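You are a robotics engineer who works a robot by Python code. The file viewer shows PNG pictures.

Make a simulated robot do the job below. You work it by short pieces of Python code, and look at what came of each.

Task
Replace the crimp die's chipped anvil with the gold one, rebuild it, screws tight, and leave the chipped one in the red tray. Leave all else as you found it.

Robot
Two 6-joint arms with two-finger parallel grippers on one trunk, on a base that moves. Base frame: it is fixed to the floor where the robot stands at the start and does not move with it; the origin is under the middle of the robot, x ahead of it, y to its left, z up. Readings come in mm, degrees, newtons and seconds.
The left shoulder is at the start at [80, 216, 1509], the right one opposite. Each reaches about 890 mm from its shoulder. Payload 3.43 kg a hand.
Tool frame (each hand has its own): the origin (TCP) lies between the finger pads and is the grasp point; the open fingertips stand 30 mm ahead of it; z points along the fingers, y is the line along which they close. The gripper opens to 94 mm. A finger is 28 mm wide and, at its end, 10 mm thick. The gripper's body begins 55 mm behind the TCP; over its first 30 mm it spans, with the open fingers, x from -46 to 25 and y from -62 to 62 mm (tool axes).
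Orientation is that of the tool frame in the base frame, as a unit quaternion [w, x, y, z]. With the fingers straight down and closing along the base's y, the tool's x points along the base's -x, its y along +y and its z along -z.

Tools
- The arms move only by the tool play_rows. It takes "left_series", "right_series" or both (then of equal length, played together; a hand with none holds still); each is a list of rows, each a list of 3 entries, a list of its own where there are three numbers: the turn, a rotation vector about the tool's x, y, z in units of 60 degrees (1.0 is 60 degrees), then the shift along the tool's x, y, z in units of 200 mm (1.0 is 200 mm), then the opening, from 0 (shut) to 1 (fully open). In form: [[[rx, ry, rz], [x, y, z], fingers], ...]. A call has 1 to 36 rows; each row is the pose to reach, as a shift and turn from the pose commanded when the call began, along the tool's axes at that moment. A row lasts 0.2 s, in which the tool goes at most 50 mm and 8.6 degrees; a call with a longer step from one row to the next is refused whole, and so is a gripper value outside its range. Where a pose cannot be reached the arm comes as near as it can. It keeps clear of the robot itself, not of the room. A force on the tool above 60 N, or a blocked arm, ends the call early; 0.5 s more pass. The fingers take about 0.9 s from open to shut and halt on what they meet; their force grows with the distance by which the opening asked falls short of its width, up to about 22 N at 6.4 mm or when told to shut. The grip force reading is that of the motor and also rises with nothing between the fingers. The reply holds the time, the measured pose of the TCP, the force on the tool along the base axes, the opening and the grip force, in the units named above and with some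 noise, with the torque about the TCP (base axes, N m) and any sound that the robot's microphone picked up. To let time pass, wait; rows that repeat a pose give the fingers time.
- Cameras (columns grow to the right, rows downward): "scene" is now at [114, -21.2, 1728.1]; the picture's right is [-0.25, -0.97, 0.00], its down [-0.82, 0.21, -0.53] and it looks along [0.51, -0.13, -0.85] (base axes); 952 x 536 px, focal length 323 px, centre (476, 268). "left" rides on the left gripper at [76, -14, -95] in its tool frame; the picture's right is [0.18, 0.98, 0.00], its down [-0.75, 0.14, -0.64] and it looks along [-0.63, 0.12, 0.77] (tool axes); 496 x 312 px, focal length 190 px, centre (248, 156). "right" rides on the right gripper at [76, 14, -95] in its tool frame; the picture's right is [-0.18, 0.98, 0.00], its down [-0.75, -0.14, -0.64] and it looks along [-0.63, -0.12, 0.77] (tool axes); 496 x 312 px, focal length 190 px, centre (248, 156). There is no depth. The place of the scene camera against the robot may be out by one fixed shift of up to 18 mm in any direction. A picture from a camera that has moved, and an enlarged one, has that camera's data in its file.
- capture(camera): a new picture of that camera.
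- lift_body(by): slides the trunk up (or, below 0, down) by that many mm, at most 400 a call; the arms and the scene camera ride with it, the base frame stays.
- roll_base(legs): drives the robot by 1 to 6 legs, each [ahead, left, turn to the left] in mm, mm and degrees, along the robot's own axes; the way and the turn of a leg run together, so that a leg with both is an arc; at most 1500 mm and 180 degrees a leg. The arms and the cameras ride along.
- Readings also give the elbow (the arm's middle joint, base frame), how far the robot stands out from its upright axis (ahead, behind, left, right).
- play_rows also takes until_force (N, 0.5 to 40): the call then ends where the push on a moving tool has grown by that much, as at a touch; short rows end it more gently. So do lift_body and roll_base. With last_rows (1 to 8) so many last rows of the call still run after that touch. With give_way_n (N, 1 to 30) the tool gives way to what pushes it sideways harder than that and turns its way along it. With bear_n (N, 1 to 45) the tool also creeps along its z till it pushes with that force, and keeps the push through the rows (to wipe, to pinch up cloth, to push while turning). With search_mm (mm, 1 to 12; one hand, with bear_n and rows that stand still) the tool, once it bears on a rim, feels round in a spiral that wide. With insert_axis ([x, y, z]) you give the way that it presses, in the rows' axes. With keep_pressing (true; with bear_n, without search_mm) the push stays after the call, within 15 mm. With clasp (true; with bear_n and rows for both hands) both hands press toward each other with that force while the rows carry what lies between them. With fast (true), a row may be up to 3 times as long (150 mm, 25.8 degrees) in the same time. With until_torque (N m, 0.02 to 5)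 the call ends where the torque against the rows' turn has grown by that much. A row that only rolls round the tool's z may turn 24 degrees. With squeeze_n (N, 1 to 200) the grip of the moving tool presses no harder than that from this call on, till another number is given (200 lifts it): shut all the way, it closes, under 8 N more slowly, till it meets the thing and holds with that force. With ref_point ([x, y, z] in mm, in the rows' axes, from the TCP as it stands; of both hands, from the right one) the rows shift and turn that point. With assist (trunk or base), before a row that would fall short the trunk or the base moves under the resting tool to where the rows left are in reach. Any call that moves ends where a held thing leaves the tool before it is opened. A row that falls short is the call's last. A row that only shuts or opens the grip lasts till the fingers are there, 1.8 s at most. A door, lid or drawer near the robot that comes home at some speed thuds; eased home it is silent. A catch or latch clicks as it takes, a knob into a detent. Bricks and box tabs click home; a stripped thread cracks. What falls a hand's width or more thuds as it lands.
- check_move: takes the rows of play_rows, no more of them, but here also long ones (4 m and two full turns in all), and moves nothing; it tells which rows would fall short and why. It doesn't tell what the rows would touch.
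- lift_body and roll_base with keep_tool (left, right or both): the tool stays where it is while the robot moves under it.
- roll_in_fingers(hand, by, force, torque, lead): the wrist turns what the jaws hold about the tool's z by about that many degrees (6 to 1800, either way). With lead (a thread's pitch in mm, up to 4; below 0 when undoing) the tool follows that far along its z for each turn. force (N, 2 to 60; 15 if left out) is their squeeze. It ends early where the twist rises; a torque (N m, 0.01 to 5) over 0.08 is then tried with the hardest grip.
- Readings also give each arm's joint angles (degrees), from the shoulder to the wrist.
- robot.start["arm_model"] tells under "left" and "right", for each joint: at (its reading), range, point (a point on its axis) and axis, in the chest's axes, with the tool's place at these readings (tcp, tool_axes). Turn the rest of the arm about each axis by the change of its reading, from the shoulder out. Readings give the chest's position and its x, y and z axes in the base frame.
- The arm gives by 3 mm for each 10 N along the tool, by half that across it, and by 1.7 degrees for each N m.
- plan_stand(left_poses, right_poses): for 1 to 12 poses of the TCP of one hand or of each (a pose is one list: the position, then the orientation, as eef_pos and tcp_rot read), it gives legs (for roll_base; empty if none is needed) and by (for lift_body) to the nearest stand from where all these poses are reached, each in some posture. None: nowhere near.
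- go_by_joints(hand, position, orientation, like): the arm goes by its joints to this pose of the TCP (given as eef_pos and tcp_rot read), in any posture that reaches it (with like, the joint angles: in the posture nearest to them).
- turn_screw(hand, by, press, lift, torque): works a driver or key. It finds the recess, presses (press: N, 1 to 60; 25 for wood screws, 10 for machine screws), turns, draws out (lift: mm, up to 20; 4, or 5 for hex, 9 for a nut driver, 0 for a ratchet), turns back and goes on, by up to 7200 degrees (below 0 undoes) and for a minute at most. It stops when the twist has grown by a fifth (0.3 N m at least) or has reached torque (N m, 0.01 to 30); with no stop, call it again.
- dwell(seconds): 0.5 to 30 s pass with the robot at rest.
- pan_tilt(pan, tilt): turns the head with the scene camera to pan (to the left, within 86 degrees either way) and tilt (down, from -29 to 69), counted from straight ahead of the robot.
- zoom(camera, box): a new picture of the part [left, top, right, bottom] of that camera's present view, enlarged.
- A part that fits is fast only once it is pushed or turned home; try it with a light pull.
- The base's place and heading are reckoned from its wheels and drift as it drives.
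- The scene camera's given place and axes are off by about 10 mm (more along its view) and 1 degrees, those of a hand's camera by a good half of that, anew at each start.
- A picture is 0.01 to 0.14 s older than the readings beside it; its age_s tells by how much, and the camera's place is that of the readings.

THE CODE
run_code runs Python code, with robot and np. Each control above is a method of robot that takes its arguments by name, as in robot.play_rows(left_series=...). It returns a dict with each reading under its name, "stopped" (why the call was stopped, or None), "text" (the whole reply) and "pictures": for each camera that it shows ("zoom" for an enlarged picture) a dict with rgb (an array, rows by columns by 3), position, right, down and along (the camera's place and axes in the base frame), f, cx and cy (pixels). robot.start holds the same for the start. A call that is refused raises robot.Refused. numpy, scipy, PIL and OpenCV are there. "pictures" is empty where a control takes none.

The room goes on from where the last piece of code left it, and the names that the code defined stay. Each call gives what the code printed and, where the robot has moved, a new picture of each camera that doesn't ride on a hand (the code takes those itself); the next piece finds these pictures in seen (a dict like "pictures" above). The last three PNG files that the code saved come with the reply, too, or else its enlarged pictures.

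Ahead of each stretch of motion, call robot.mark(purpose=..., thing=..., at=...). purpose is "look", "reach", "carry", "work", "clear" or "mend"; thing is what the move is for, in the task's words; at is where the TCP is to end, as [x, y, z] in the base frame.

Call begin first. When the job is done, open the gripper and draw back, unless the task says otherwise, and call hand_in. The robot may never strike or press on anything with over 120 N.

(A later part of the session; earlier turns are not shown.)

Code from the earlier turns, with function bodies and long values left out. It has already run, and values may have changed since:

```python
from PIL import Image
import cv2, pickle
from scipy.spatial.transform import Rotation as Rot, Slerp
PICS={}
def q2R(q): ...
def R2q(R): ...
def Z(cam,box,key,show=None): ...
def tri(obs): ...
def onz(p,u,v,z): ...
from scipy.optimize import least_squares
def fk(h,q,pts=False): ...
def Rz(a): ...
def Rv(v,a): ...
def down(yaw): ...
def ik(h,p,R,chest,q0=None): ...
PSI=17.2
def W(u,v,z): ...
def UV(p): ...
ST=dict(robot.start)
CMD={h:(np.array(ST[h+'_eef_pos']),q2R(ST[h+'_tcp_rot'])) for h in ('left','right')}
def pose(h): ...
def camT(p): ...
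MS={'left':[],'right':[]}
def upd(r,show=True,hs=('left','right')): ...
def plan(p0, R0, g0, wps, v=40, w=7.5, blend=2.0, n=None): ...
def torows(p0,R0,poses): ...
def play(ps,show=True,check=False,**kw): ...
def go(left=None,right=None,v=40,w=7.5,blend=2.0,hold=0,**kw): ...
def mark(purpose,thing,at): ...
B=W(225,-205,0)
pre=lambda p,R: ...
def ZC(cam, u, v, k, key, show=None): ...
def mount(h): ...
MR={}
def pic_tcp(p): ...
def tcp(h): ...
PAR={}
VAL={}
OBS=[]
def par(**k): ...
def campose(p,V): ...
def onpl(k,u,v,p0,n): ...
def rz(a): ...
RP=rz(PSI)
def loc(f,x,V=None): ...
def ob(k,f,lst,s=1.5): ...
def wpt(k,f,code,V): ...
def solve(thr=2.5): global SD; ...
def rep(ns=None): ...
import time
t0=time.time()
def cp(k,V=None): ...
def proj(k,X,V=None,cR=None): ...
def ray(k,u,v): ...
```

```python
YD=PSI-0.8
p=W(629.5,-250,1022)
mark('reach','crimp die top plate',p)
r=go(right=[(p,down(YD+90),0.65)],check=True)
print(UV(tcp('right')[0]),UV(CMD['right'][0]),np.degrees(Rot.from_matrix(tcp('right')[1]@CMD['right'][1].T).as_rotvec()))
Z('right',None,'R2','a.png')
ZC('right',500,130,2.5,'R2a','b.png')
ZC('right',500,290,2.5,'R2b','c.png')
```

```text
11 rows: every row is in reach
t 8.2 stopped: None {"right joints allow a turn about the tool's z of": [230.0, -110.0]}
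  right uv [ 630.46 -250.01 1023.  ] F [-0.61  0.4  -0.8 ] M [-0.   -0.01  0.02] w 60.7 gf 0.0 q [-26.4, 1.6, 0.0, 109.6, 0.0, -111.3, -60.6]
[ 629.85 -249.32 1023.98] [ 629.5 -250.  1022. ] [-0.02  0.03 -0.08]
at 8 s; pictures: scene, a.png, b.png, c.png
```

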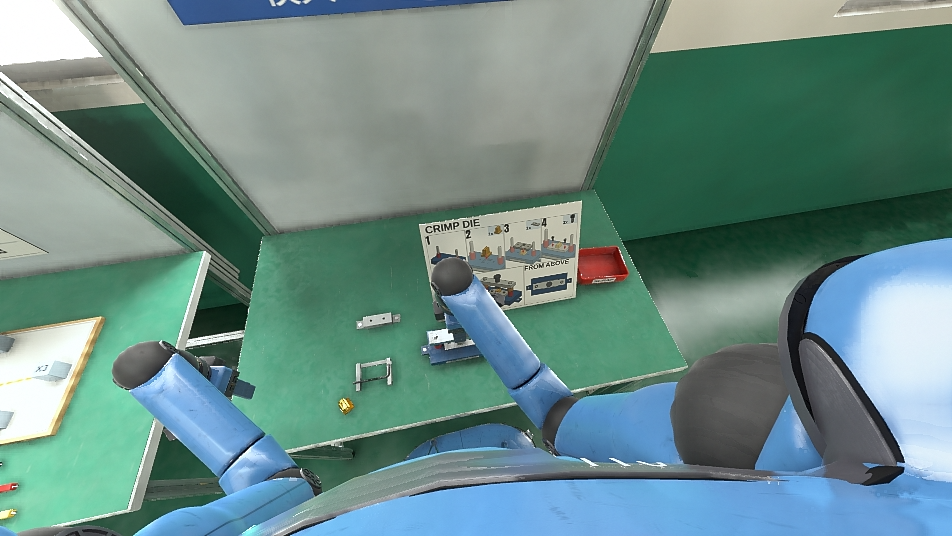

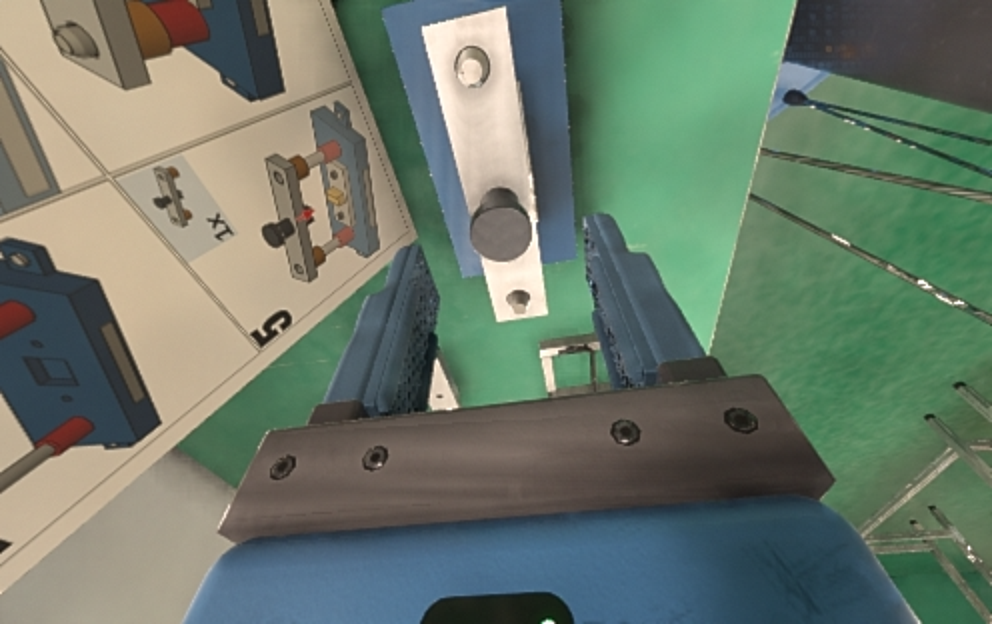

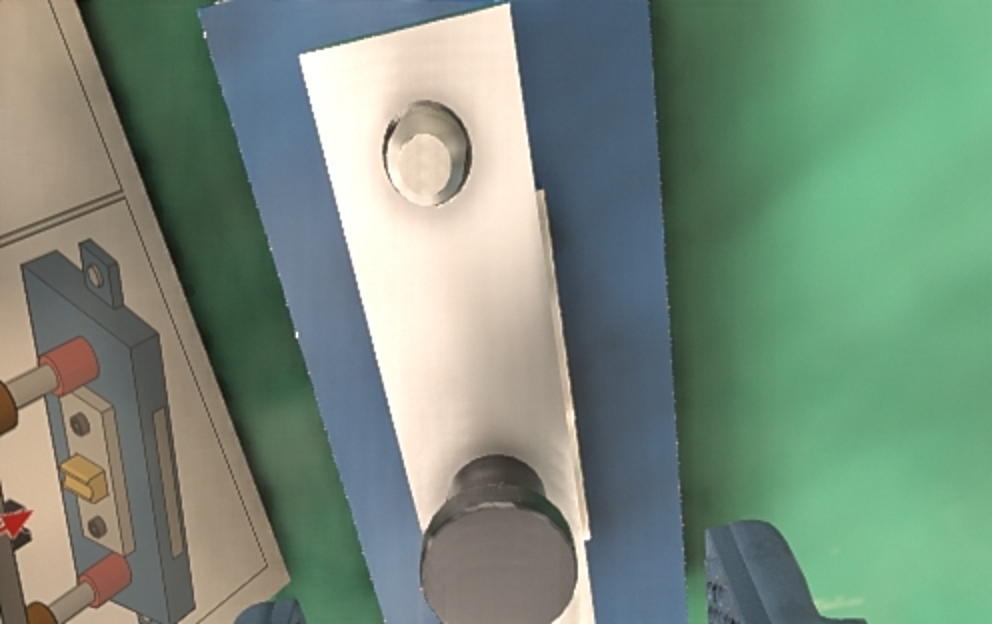

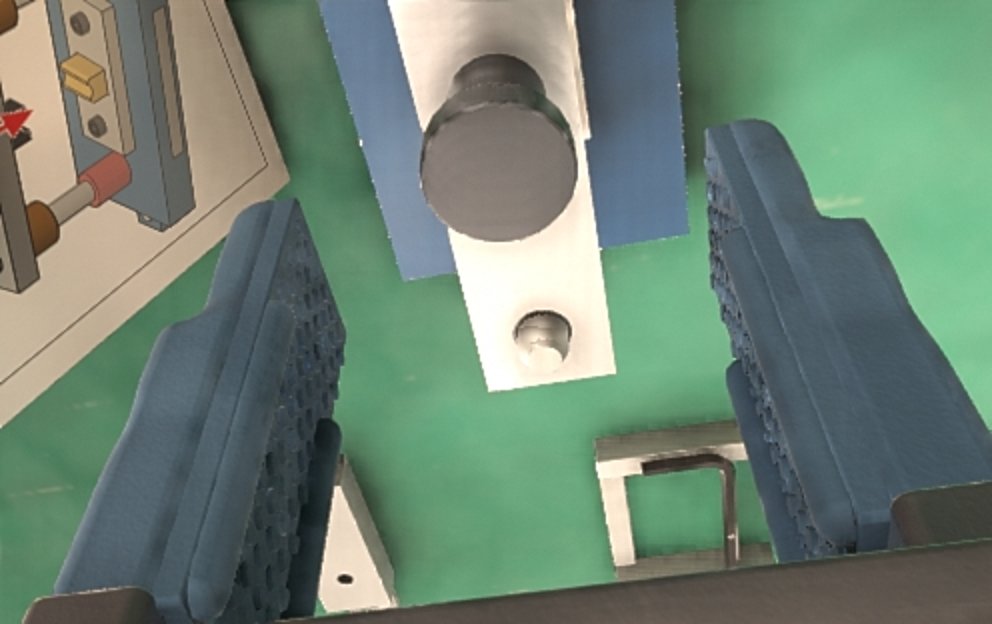

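```python
ob('R2a','d',[('TA,-TB,TZ',299,54),('-TA,-TB,TZ',511,3),('BA,-BB,BH',199,10),('0,-PB,PZ',423,166),('-RA,-RB,RZ',544,189),('-RA,RB,RZ',591,539)])
ob('R2b','d',[('TA,TB,TZ',488,392),('-TA,TB,TZ',617,374),('BA,BB,BH',402,281),('-BA,BB,BH',689,233),('0,0,KZ',498,172),('0,PB,PZ',543,356,3)])
ob('R2b','k',[('KS,0,kz',643,467,3)])
ob('R2b','b',[('0,-bS,bH',345,579)])
ob('R2b','tool',[('FX,-30.5-FO,FZ',296,197),('-FX,-30.5-FO,FZ',346,330),('FX,30.5+FO,FZ',705,128)],2.5)
solve();rep()
for k,a,b in[('R2b',(421,172),(576,165))]: print('knob dia',np.linalg.norm(onz(k,*a,VAL['TZ0']+VAL['KZ'])-onz(k,*b,VAL['TZ0']+VAL['KZ'])))
print('hole',np.linalg.norm(onz('R2a',383,153,VAL['TZ0']+VAL['TZ'])-onz('R2a',472,153,VAL['TZ0']+VAL['TZ'])),np.linalg.norm(onz('R2b',513,336,VAL['TZ0']+VAL['TZ'])-onz('R2b',573,328,VAL['TZ0']+VAL['TZ'])))
print('pin top',np.linalg.norm(onz('R2a',397,166,VAL['TZ0']+VAL['PZ'])-onz('R2a',451,166,VAL['TZ0']+VAL['PZ'])))
ZC('scene',452,330,9,'S2die','c.png')
```

```text
rms 2.4788750491675615
  off L0die -RA,-RB,RZ [ 1.18 -3.92]
  off R0die -BA,BB,0 [5.53 0.51]
  off S1die -BA,-BB,BH [-0.79  5.58]
  off L0key 0,KM,kz+2.5 [ 8.03 -0.9 ]
  off L0key 0,KL,kz [ 8.   -2.25]
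  off L1blk -bA,bB,bH [-1.76  4.82]
  off L1blk -bA,bB,0 [1.72 3.9 ]
  off S0gold -gA,gB,gH [-1.83 -7.45]
  off S0gold gA,gB,gH [ 1.84 -4.03]
  off S0gold pA,pC,pT [ 2.61 -3.98]
  off S0gold -pA,pB,gH [ 2.45 -3.96]
  off R0f1 -FX,-47-FO,FZ [ 0.59 -6.37]
  off R2b 0,-bS,bH [-18.5  -54.66]
scenetx=11.03±2.02, scenerx=-0.08±0.12, scenety=1.27±2.00, scenery=-0.27±0.12, scenetz=-31.66±7.45, scenerz=-0.55±0.05, lefttx=-5.24±0.47, leftrx=-0.24±0.09, leftty=1.34±0.52, leftry=1.01±0.16, lefttz=-2.60±1.03, leftrz=-0.55±0.05, righttx=-3.51±0.34, rightrx=-1.04±0.11, rightty=-2.51±0.57, rightry=-0.14±0.10, righttz=-5.58±0.91, rightrz=0.39±0.06, ox=2.47±0.32, oy=-2.02±0.41, oth=-0.67±0.06, TZ0=852.53±0.89, du=631.16±0.15, dv=-249.73±0.18, dth=-0.93±0.08, BA=45.15±0.12, BB=84.79±0.15, BH=23.66±0.32, TA=16.14±0.09, TB=76.34±0.13, TZ=92.16±0.29, TT=16.08±0.33, PB=60.13±0.18, PZ=101.81±0.36, RA=18.75±0.16, RB=42.02±0.14, RZ=33.20±0.32, SB=28.88±0.30, EB=97.50±0.25, EZ=9.55±0.49, KZ=120.51±0.58, FX=13.58±0.13, FO=1.10±0.16, FZ=30.15±0.69, ku=578.26±0.40, kv=-53.10±0.49, kth=0.00±0.33, kz=16.18±0.29, KL=93.18±0.54, KS=32.55±0.47, KM=45.72±0.44, bu=743.47±0.35, bv=-29.62±0.34, bth=-0.78±0.16, bA=14.90±0.10, bB=40.12±0.11, bH=17.47±0.21, bS=17.98±0.13, gu=528.74±0.24, gv=61.06±0.28, gth=31.12±0.22, gA=14.75±0.08, gB=13.50±0.12, gH=7.39±0.30, pA=11.93±0.07, pB=6.61±0.16, pH=29.39±0.38, pT=31.61±0.32, pC=5.46±0.13, scenek=0.00±0.01, scenef=0.02±0.01, leftk=-0.01±0.00, leftf=-0.03±0.00, rightk=-0.01±0.00, rightf=-0.01±0.00
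knob dia 27.394030209307257
hole 14.147269543161354 14.575201986105613
pin top 8.177152893471332
at 8 s; pictures: c.png
```

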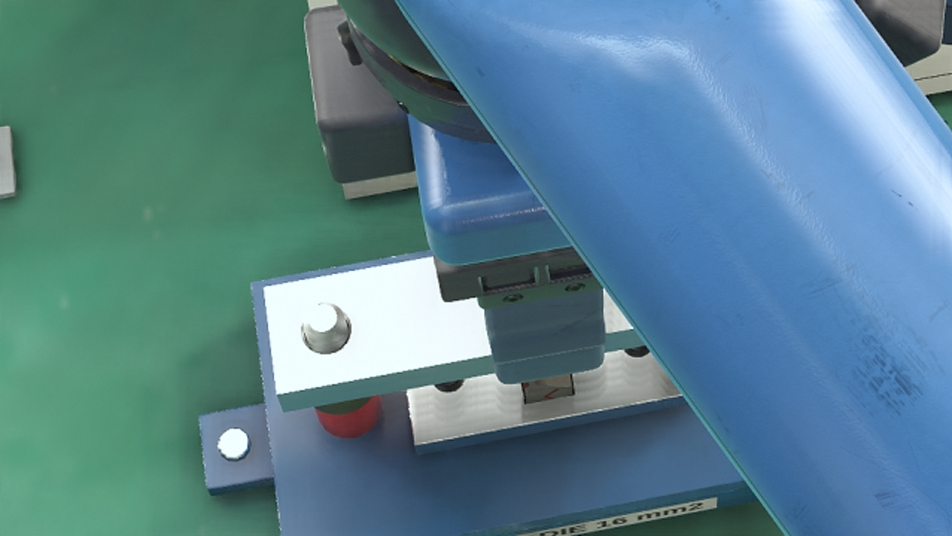

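```python
OBS[:]=[o for o in OBS if not(o[0]=='R2b' and o[1]=='b')];ob('R2b','b',[('0,bS,bH',345,579)]);solve(4);rep('TZ0 du dv dth TZ')
YD=PSI+VAL['dth']
def err(h):
    p,R=tcp(h);print(' ',h,'tcp',UV(p),'err',UV(p-CMD[h][0]),'rot err',UV(np.degrees(Rot.from_matrix(R@CMD[h][1].T).as_rotvec())),'trunk',ST['trunk travel left (down, up)']);return p,R
CMD['right']=tcp('right')
p=loc('d',[0,0,VAL['TZ']-14+30])
mark('reach','crimp die top plate',p)
r=go(right=[(p+[0,0,35],down(YD+90),0.55),(p,None,0.5)],v=18,hold=0)
err('right')
r=go(right=[(None,None,0)],blend=0,hold=2)
TOP0=err('right')
Z('right',None,'R3','a.png')
ZC('scene',452,335,9,'S3die','c.png')
```

```text
rms 1.1454617824582594
  off L0key 0,KM,kz+2.5 [ 8.  -1.3]
  off S0gold -gA,gB,gH [-1.7  -7.46]
TZ0=852.20±0.88, du=631.20±0.15, dv=-249.51±0.18, dth=-0.87±0.08, TZ=92.29±0.28
t 9.7 stopped: None {"right joints allow a turn about the tool's z of": [230.0, -110.0]}
  right uv [ 631.79 -249.8   960.  ] F [-0.82 -0.27  0.7 ] M [0.03 0.01 0.  ] w 46.9 gf 0.0 q [-26.2, 0.3, 0.0, 99.6, 0.1, -100.0, -60.8]
  right tcp [ 631.9  -249.98  958.28] err [ 0.7  -0.47 -2.21] rot err [ 0.03  0.22 -0.06] trunk [-840.0, 0.0]
t 11.5 stopped: None {'left_mean force': [0.09, -0.15, 0.14], 'right_mean force': [-0.01, -0.04, 0.49], "right joints allow a turn about the tool's z of": [230.0, -110.0]}
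  right uv [ 631.75 -249.58  959.9 ] F [-0.15 -0.16  0.4 ] M [-0.01  0.    0.  ] w 31.7 gf 22.4 q [-26.3, 0.3, 0.0, 99.6, 0.0, -99.9, -60.9]
  right tcp [ 631.88 -249.73  958.21] err [ 0.68 -0.22 -2.29] rot err [0.03 0.12 0.05] trunk [-840.0, 0.0]
at 12 s; pictures: scene, a.png, c.png
```

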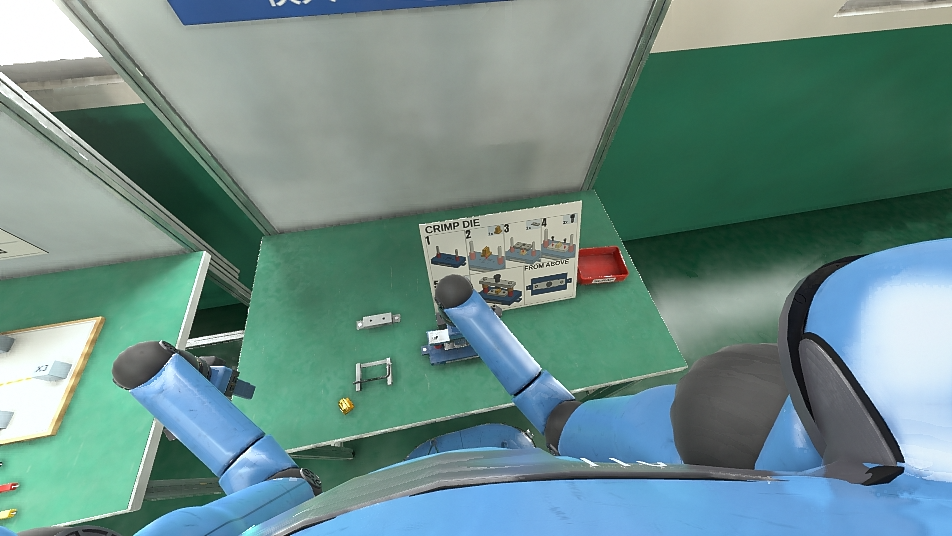

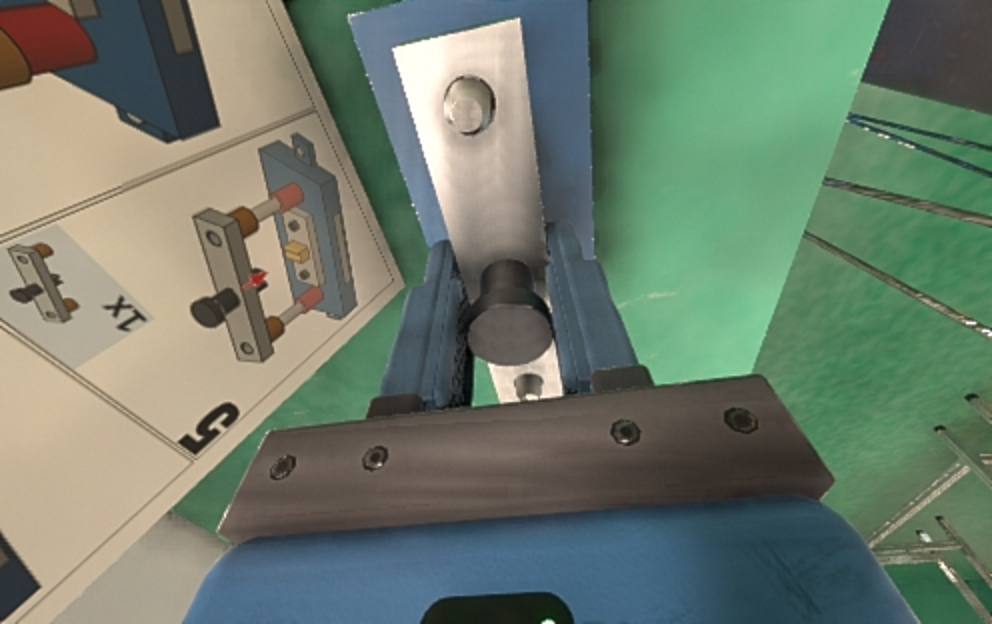

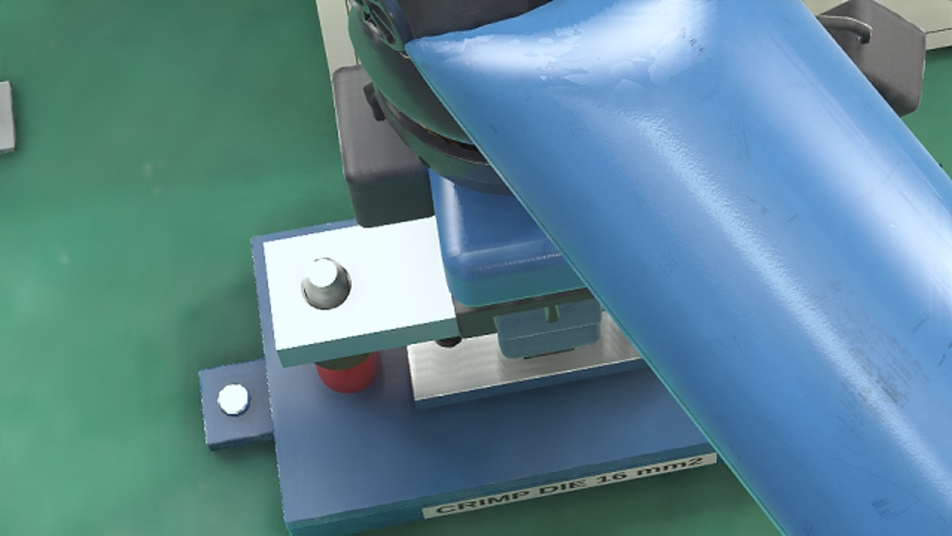

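```python
CMD['right']=(CMD['right'][0]-W(0.0,0.5,2.0),CMD['right'][1]);TOPCMD=CMD['right']
ZC('right',480,130,2.5,'R3a','a.png')
p=ZC('right',175,260,2.4,'R3card');Image.fromarray(p['rgb']).resize((992,624),Image.BICUBIC).rotate(-108,expand=True).save('b.png')
p=ZC('right',60,280,6,'R3card2');Image.fromarray(p['rgb']).resize((992,624),Image.BICUBIC).rotate(-125,expand=True).save('c.png')
p=ZC('right',510,310,3,'R3b')
```

```text
at 12 s; pictures: a.png, b.png, c.png
```

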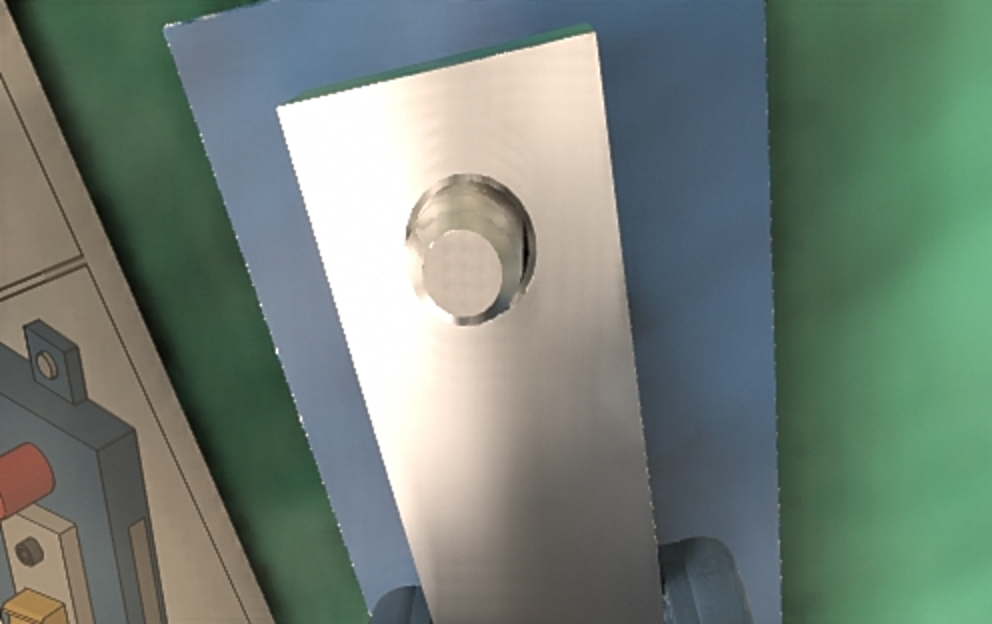

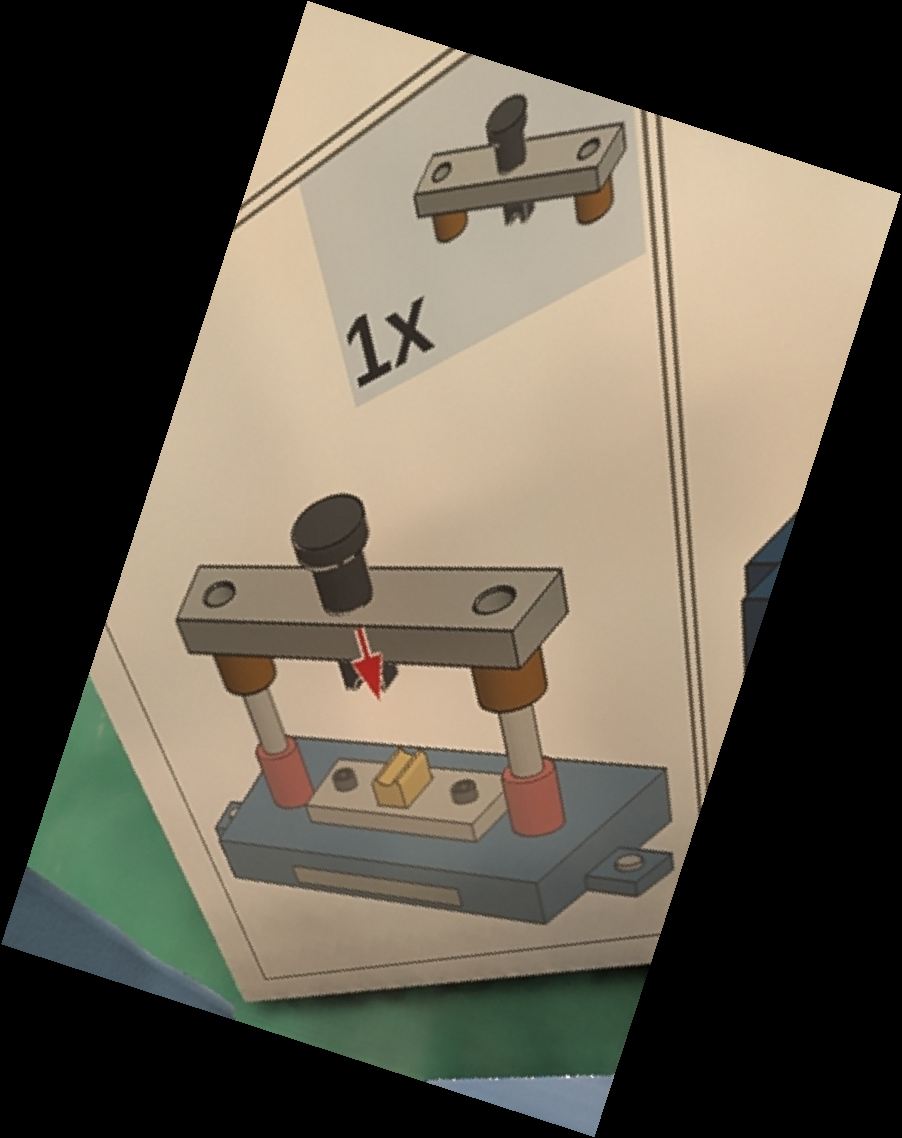

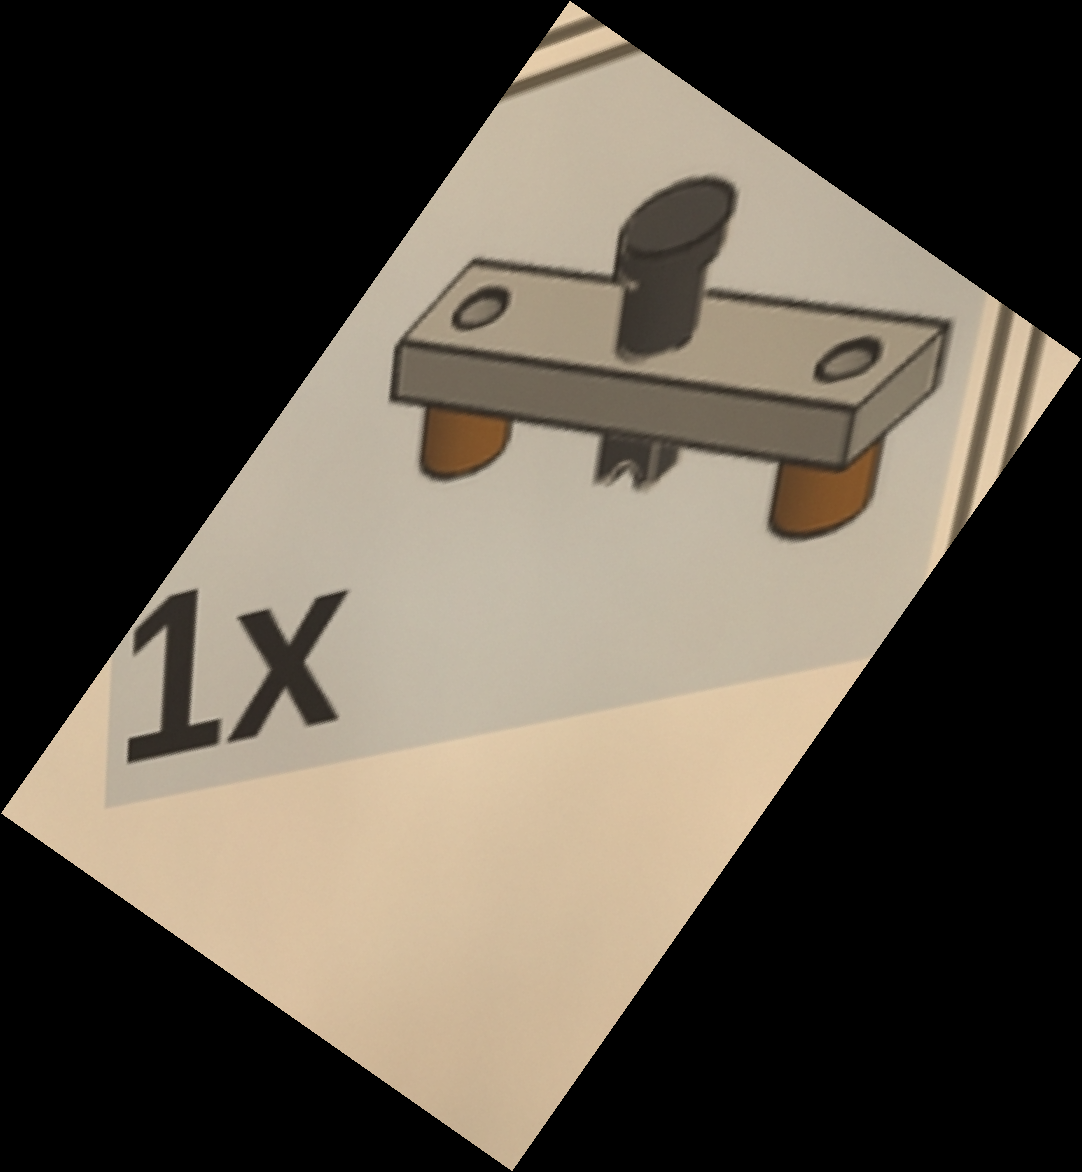

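```python
ob('R3a','d',[('TA,-TB,TZ',276,106,3),('-TA,-TB,TZ',596,32,3),('BA,-BB,BH',163,24),('0,-PB,PZ',462,273)])
solve(4);rep('TZ0 du dv dth TZ PZ PB righttx rightty righttz rightf rightk')
def overlay(k,pts,fn,col=(255,0,255),lines=()):
    p=PICS[k];s=1 if p['cam']=='scene' else 2
    im=cv2.resize(p['rgb'],None,fx=s,fy=s,interpolation=cv2.INTER_CUBIC)
    if len(pts):
        for u,v in proj(k,np.array(pts)): cv2.circle(im,(int(u),int(v)),1,col,-1)
    for L in lines: cv2.polylines(im,[np.round((proj(k,np.array(L))-.5)*16).astype(np.int32)],False,col,1,cv2.LINE_AA,4)
    Image.fromarray(im).save(fn)
def circ(c,r,n=40): return [np.array(c)+[r*np.cos(a),r*np.sin(a),0] for a in np.linspace(0,2*np.pi,n)]
overlay('R0die',circ(loc('d',[0,60.1,52]),12)+circ(loc('d',[0,60.1,24]),10.5),'b.png')
p=CMD['right'][0]+[0,0,70]
mark('work','crimp die top plate',p)
r=go(right=[(p,None,None)],v=9,check=True)
err('right')
Z('right',None,'R4','a.png')
ZC('right',480,130,2.5,'R4a','c.png')
```

```text
rms 1.177559322356311
  off L0key 0,KM,kz+2.5 [ 7.86 -1.37]
  off S0gold -gA,gB,gH [-1.52 -7.57]
TZ0=851.73±0.87, du=631.32±0.15, dv=-249.58±0.18, dth=-0.89±0.08, TZ=92.32±0.28, PZ=101.84±0.36, PB=60.27±0.17, righttx=-3.72±0.27, rightty=-2.35±0.53, righttz=-5.61±0.78, rightf=-0.01±0.00, rightk=-0.00±0.00
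10 rows: every row is in reach
t 13.8 stopped: None {"right joints allow a turn about the tool's z of": [230.0, -110.0]}
  right uv [ 631.68 -249.13 1029.1 ] F [ 0.41 -0.02 -4.2 ] M [ 0.03  0.   -0.01] w 31.7 gf 21.9 q [-26.3, 2.0, 0.0, 110.3, 0.0, -112.5, -60.8]
  right tcp [ 630.34 -248.8  1028.58] err [-0.86  1.21  0.08] rot err [0.04 0.28 0.05] trunk [-840.0, 0.0]
at 14 s; pictures: scene, b.png, a.png, c.png
```

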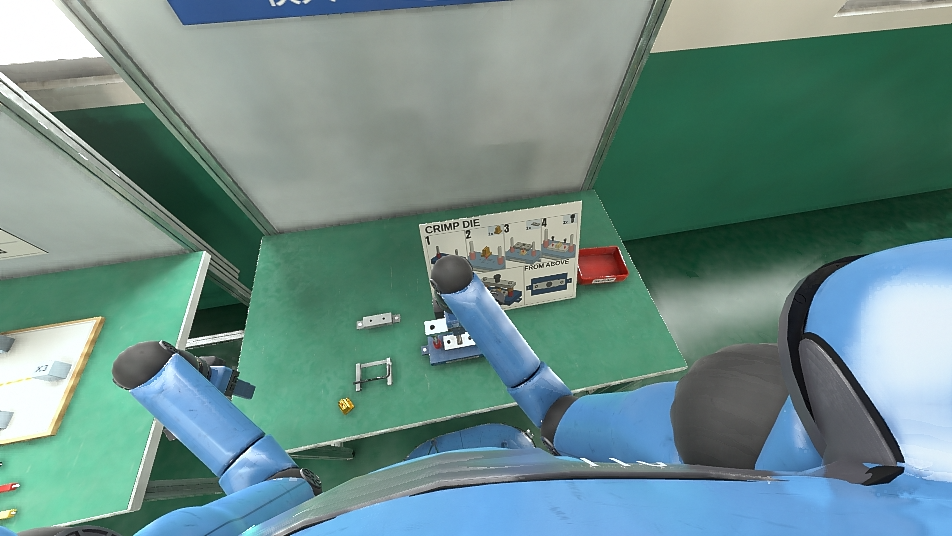

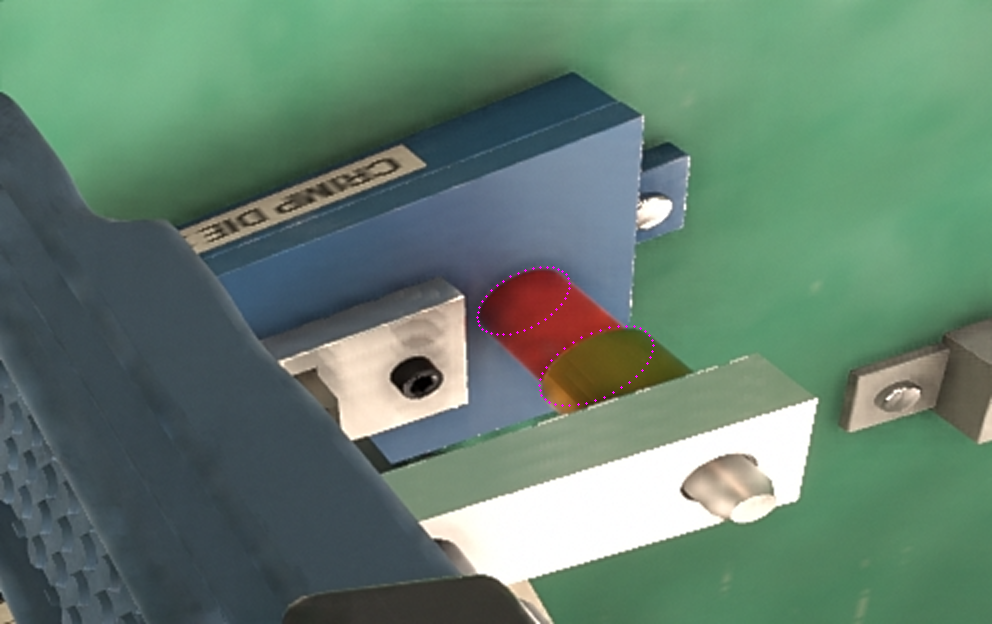

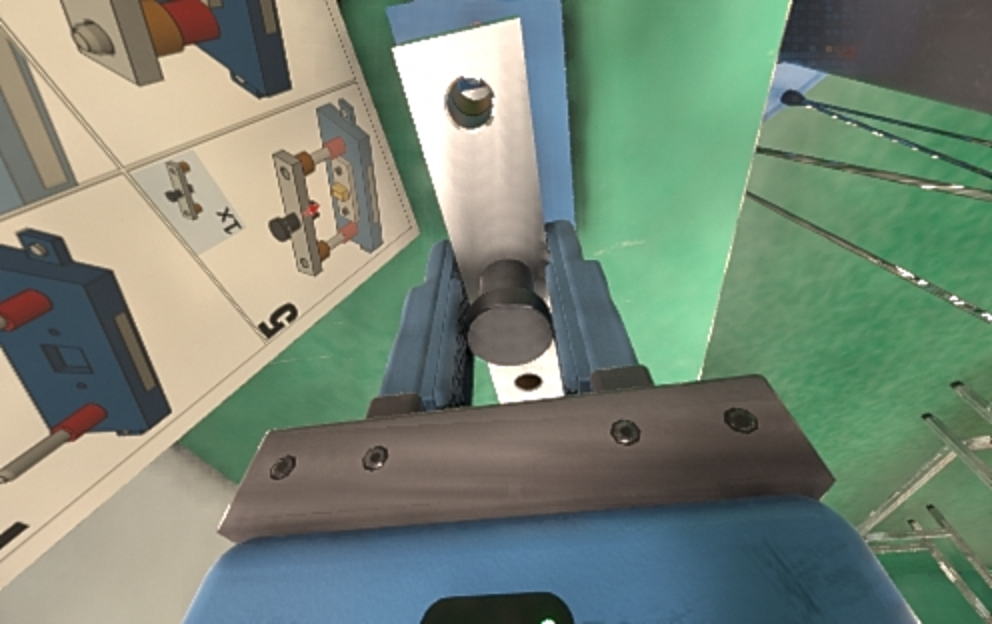

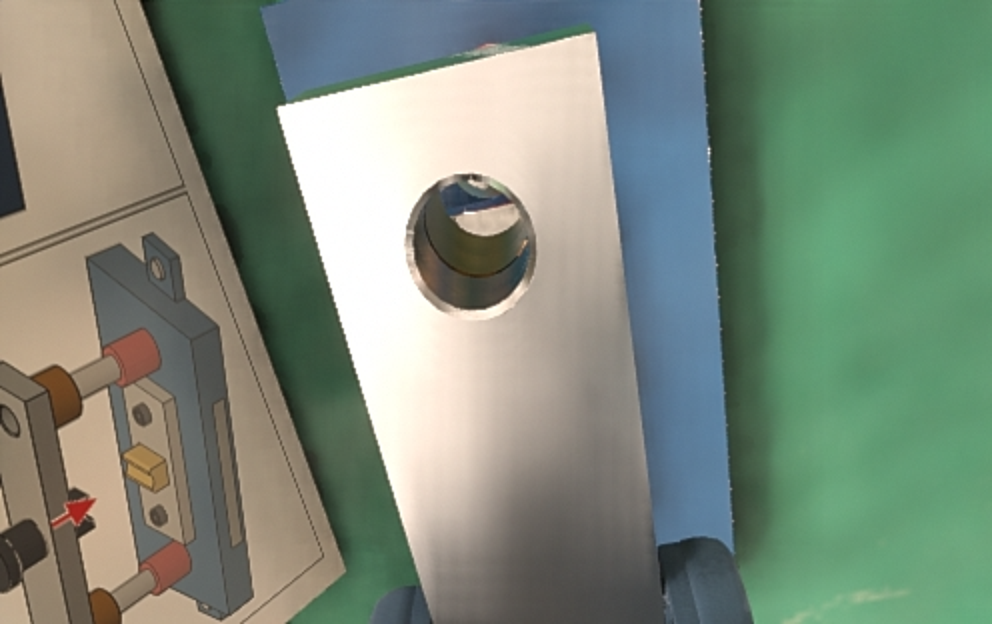

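```python
TOPPARK=W(590,-480,906)
mark('carry','crimp die top plate',TOPPARK)
r=go(right=[(W(590,-400,1026),None,None),(W(590,-480,975),None,None),(TOPPARK+[0,0,9],None,None,25)],v=38,check=True)
r=go(right=[(TOPPARK-[0,0,4],None,None)],v=2.5,blend=0,until_force=3.5)
err('right')
Z('right',None,'R5','a.png')
ZC('scene',456,340,9,'S5die','c.png')
```

```text
11 rows: every row is in reach
t 16.5 stopped: None {"right joints allow a turn about the tool's z of": [270.0, -70.0]}
  right uv [ 590.15 -479.66  913.8 ] F [-0.45  0.56 -4.8 ] M [-0.01 -0.01  0.01] w 31.7 gf 21.8 q [14.4, -11.9, 0.0, 103.9, -0.1, -92.2, -101.5]
t 18.3 stopped: stopped in row 6 (right hand): the force on the tool changed by as much as was asked; the commanded pose now lies on the row's line, as far along as the tool got {"right joints allow a turn about the tool's z of": [270.0, -70.0], 'stopped in row 6 (right hand)': "the force on the tool changed by as much as was asked; the commanded pose now lies on the row's line, as far along as the tool got"}
  right uv [ 591.19 -481.03  905.9 ] F [ 0.42 -0.34 -3.9 ] M [0.02 0.06 0.01] w 31.7 gf 21.9 q [14.4, -11.7, 0.0, 102.1, -0.1, -90.6, -101.6]
  right tcp [ 590.24 -479.8   907.42] err [0. 0. 0.] rot err [0. 0. 0.] trunk [-840.0, 0.0]
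at 18 s; pictures: scene, a.png, c.png
```

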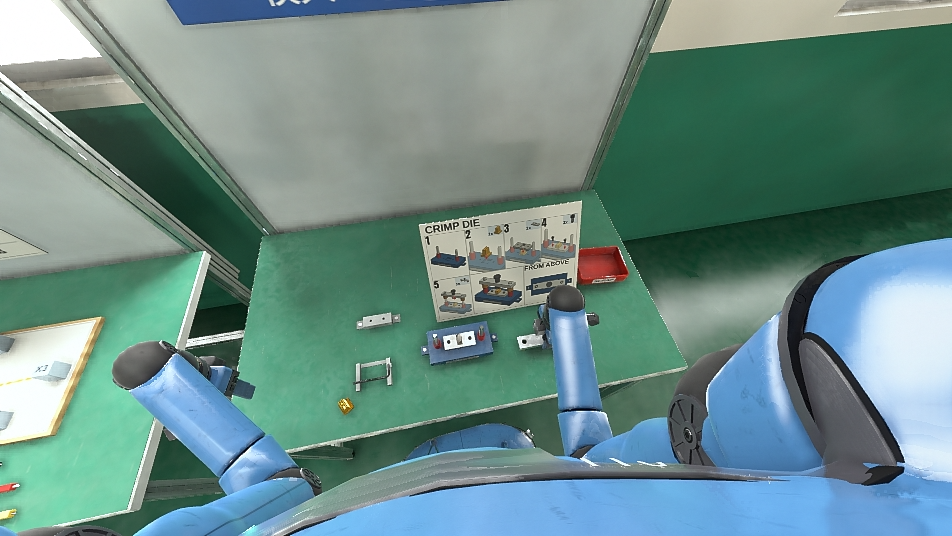

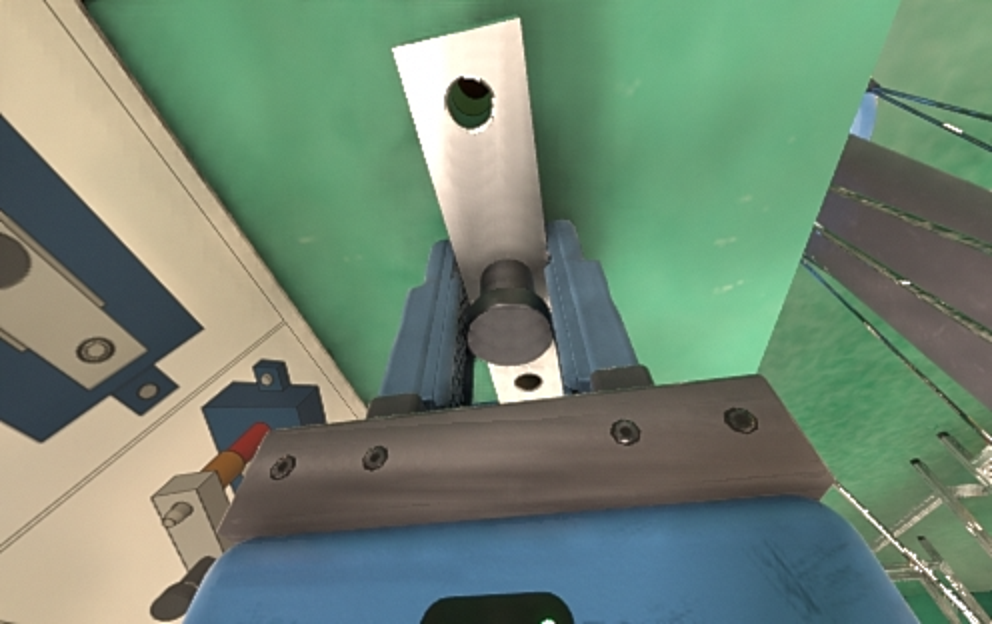

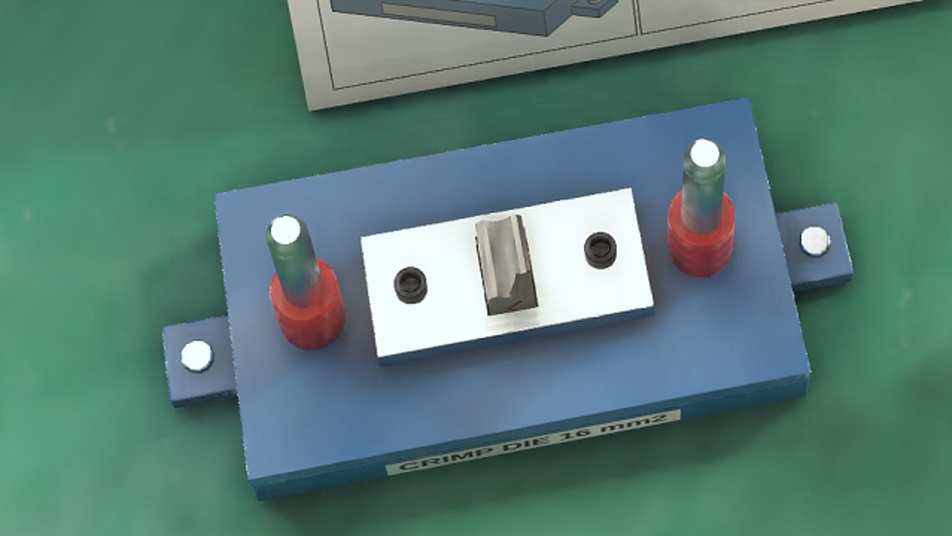

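```python
for n,o in dict(railL_in_front=[('R1key',868,224),('L1key',498,74)],railL_out_front=[('R1key',920,234),('L1key',570,78)],railL_in_back=[('R1key',482,564),('L1key',771,549)],railR_in_back=[('R1key',154,484),('L1key',324,541)]).items():
    x,e=tri(o);print(n,UV(x)-[VAL['ku'],VAL['kv'],VAL['TZ0']],e)
ob('S5die','d',[('-BA,BB,BH',250,479),('-BA,-BB,BH',810,372),('BA,BB,BH',215,194),('BA,-BB,BH',748,98),('0,EB,EZ',197,356),('0,-EB,EZ',815,240),('0,PB,PZ',285,230),('0,-PB,PZ',704,152),('-RA,RB,RZ',378,357),('-RA,-RB,RZ',654,305),('RA,RB,RZ',361,237),('RA,-RB,RZ',631,188),('0,SB,RZ+6',409,282),('0,-SB,RZ+6',600,247)])
TOPPARK=W(590,-480,906.6);CMD['right']=(W(590,-480,CMD['right'][0][2]),TOPCMD[1])
mark('clear','crimp die top plate',TOPPARK+[0,0,75])
r=go(right=[(TOPPARK,None,0.53)],blend=0,show=False)
ZC('right',480,130,2.5,'R5a')
p=loc('k',[0,56,95])
mark('reach','hex key',p)
r=go(right=[(TOPPARK+[0,0,75],None,None,28),(W(572,-380,1012),None,None),(W(570,-130,1012),None,0.4),(p,down(PSI+90-0.4),0.3)],v=46,check=True)
err('right')
Z('right',None,'R6','a.png')
ZC('right',500,130,2.4,'R6a','b.png')
```

```text
railL_in_front [-19.14  77.09  12.95] [0.4, 0.4]
railL_out_front [-19.3   86.71  13.28] [0.1, 0.1]
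railL_in_back [49.91 76.6  13.83] [0.6, 0.6]
railR_in_back [49.34  5.59 13.05] [0.3, 0.3]
16 rows: every row is in reach
t 22.7 stopped: None {"right joints allow a turn about the tool's z of": [200.0, -140.0]}
  right uv [576.41   2.46 947.5 ] F [ 0.45 -0.24  0.2 ] M [-0.02  0.01 -0.02] w 28.0 gf 0.0 q [-56.4, 23.5, 0.0, 66.1, -0.1, -89.4, -31.3]
  right tcp [576.22   3.2  946.68] err [-2.21  0.11 -0.05] rot err [ 0.11 -0.15  0.21] trunk [-840.0, 0.0]
at 23 s; pictures: scene, a.png, b.png
```

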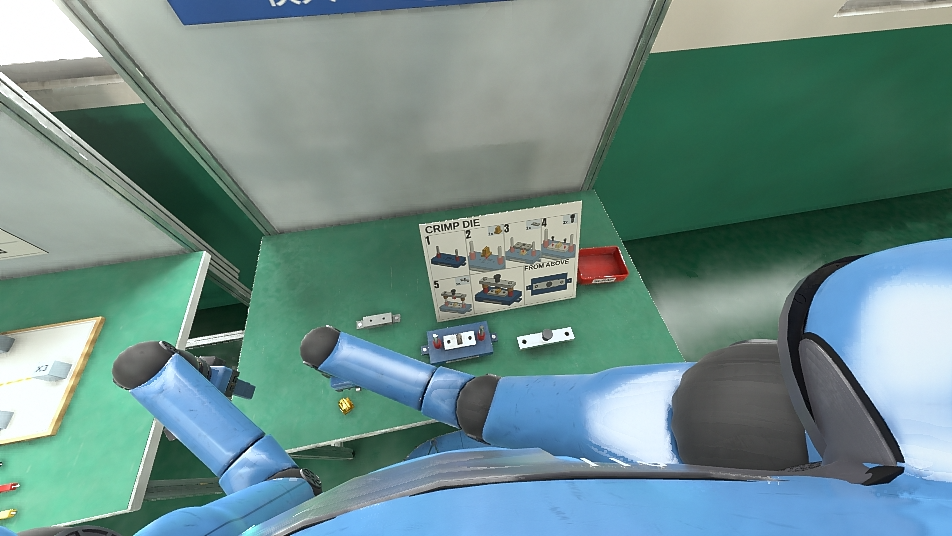

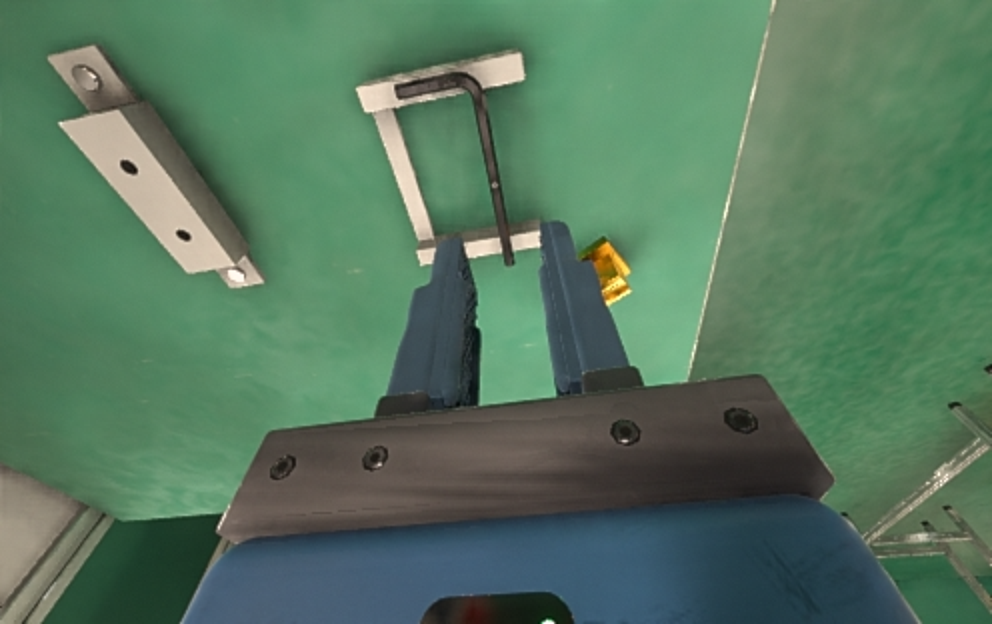

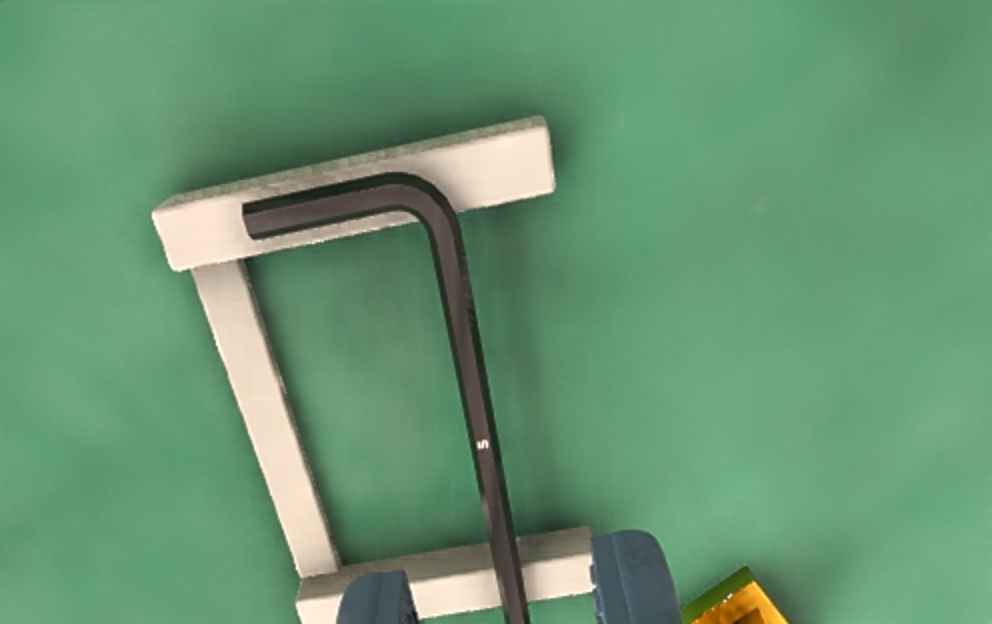

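```python
err('right')
print(UV(pic_tcp(PICS['R6a'])[0]))
ZC('right',160,165,2.3,'R6b','a.png')
ZC('right',560,260,4,'R6c','b.png')
ZC('left',120,230,2.4,'L6','c.png')
ob('R6a','k',[('0,KM,kz+2.5',483,445),('KS,0,kz',246,221,3)])
for h in MS: print(h,np.mean([a for a,b in MS[h]],0),np.std([a for a,b in MS[h]],0),np.mean([np.degrees(Rot.from_matrix(MR[h].T@b).as_rotvec()) for a,b in MS[h]],0))
```

```text
right tcp [576.22   3.2  946.68] err [-2.21  0.11 -0.05] rot err [ 0.11 -0.15  0.21] trunk [-840.0, 0.0]
[576.22   3.2  946.68]
left [ 76.04 -14.34 -94.58] [0.92 0.96 0.62] [-0.04  0.01  0.04]
right [ 76.14  14.72 -94.65] [0.63 0.82 1.21] [-0.   -0.03 -0.  ]
at 23 s; pictures: a.png, b.png, c.png
```

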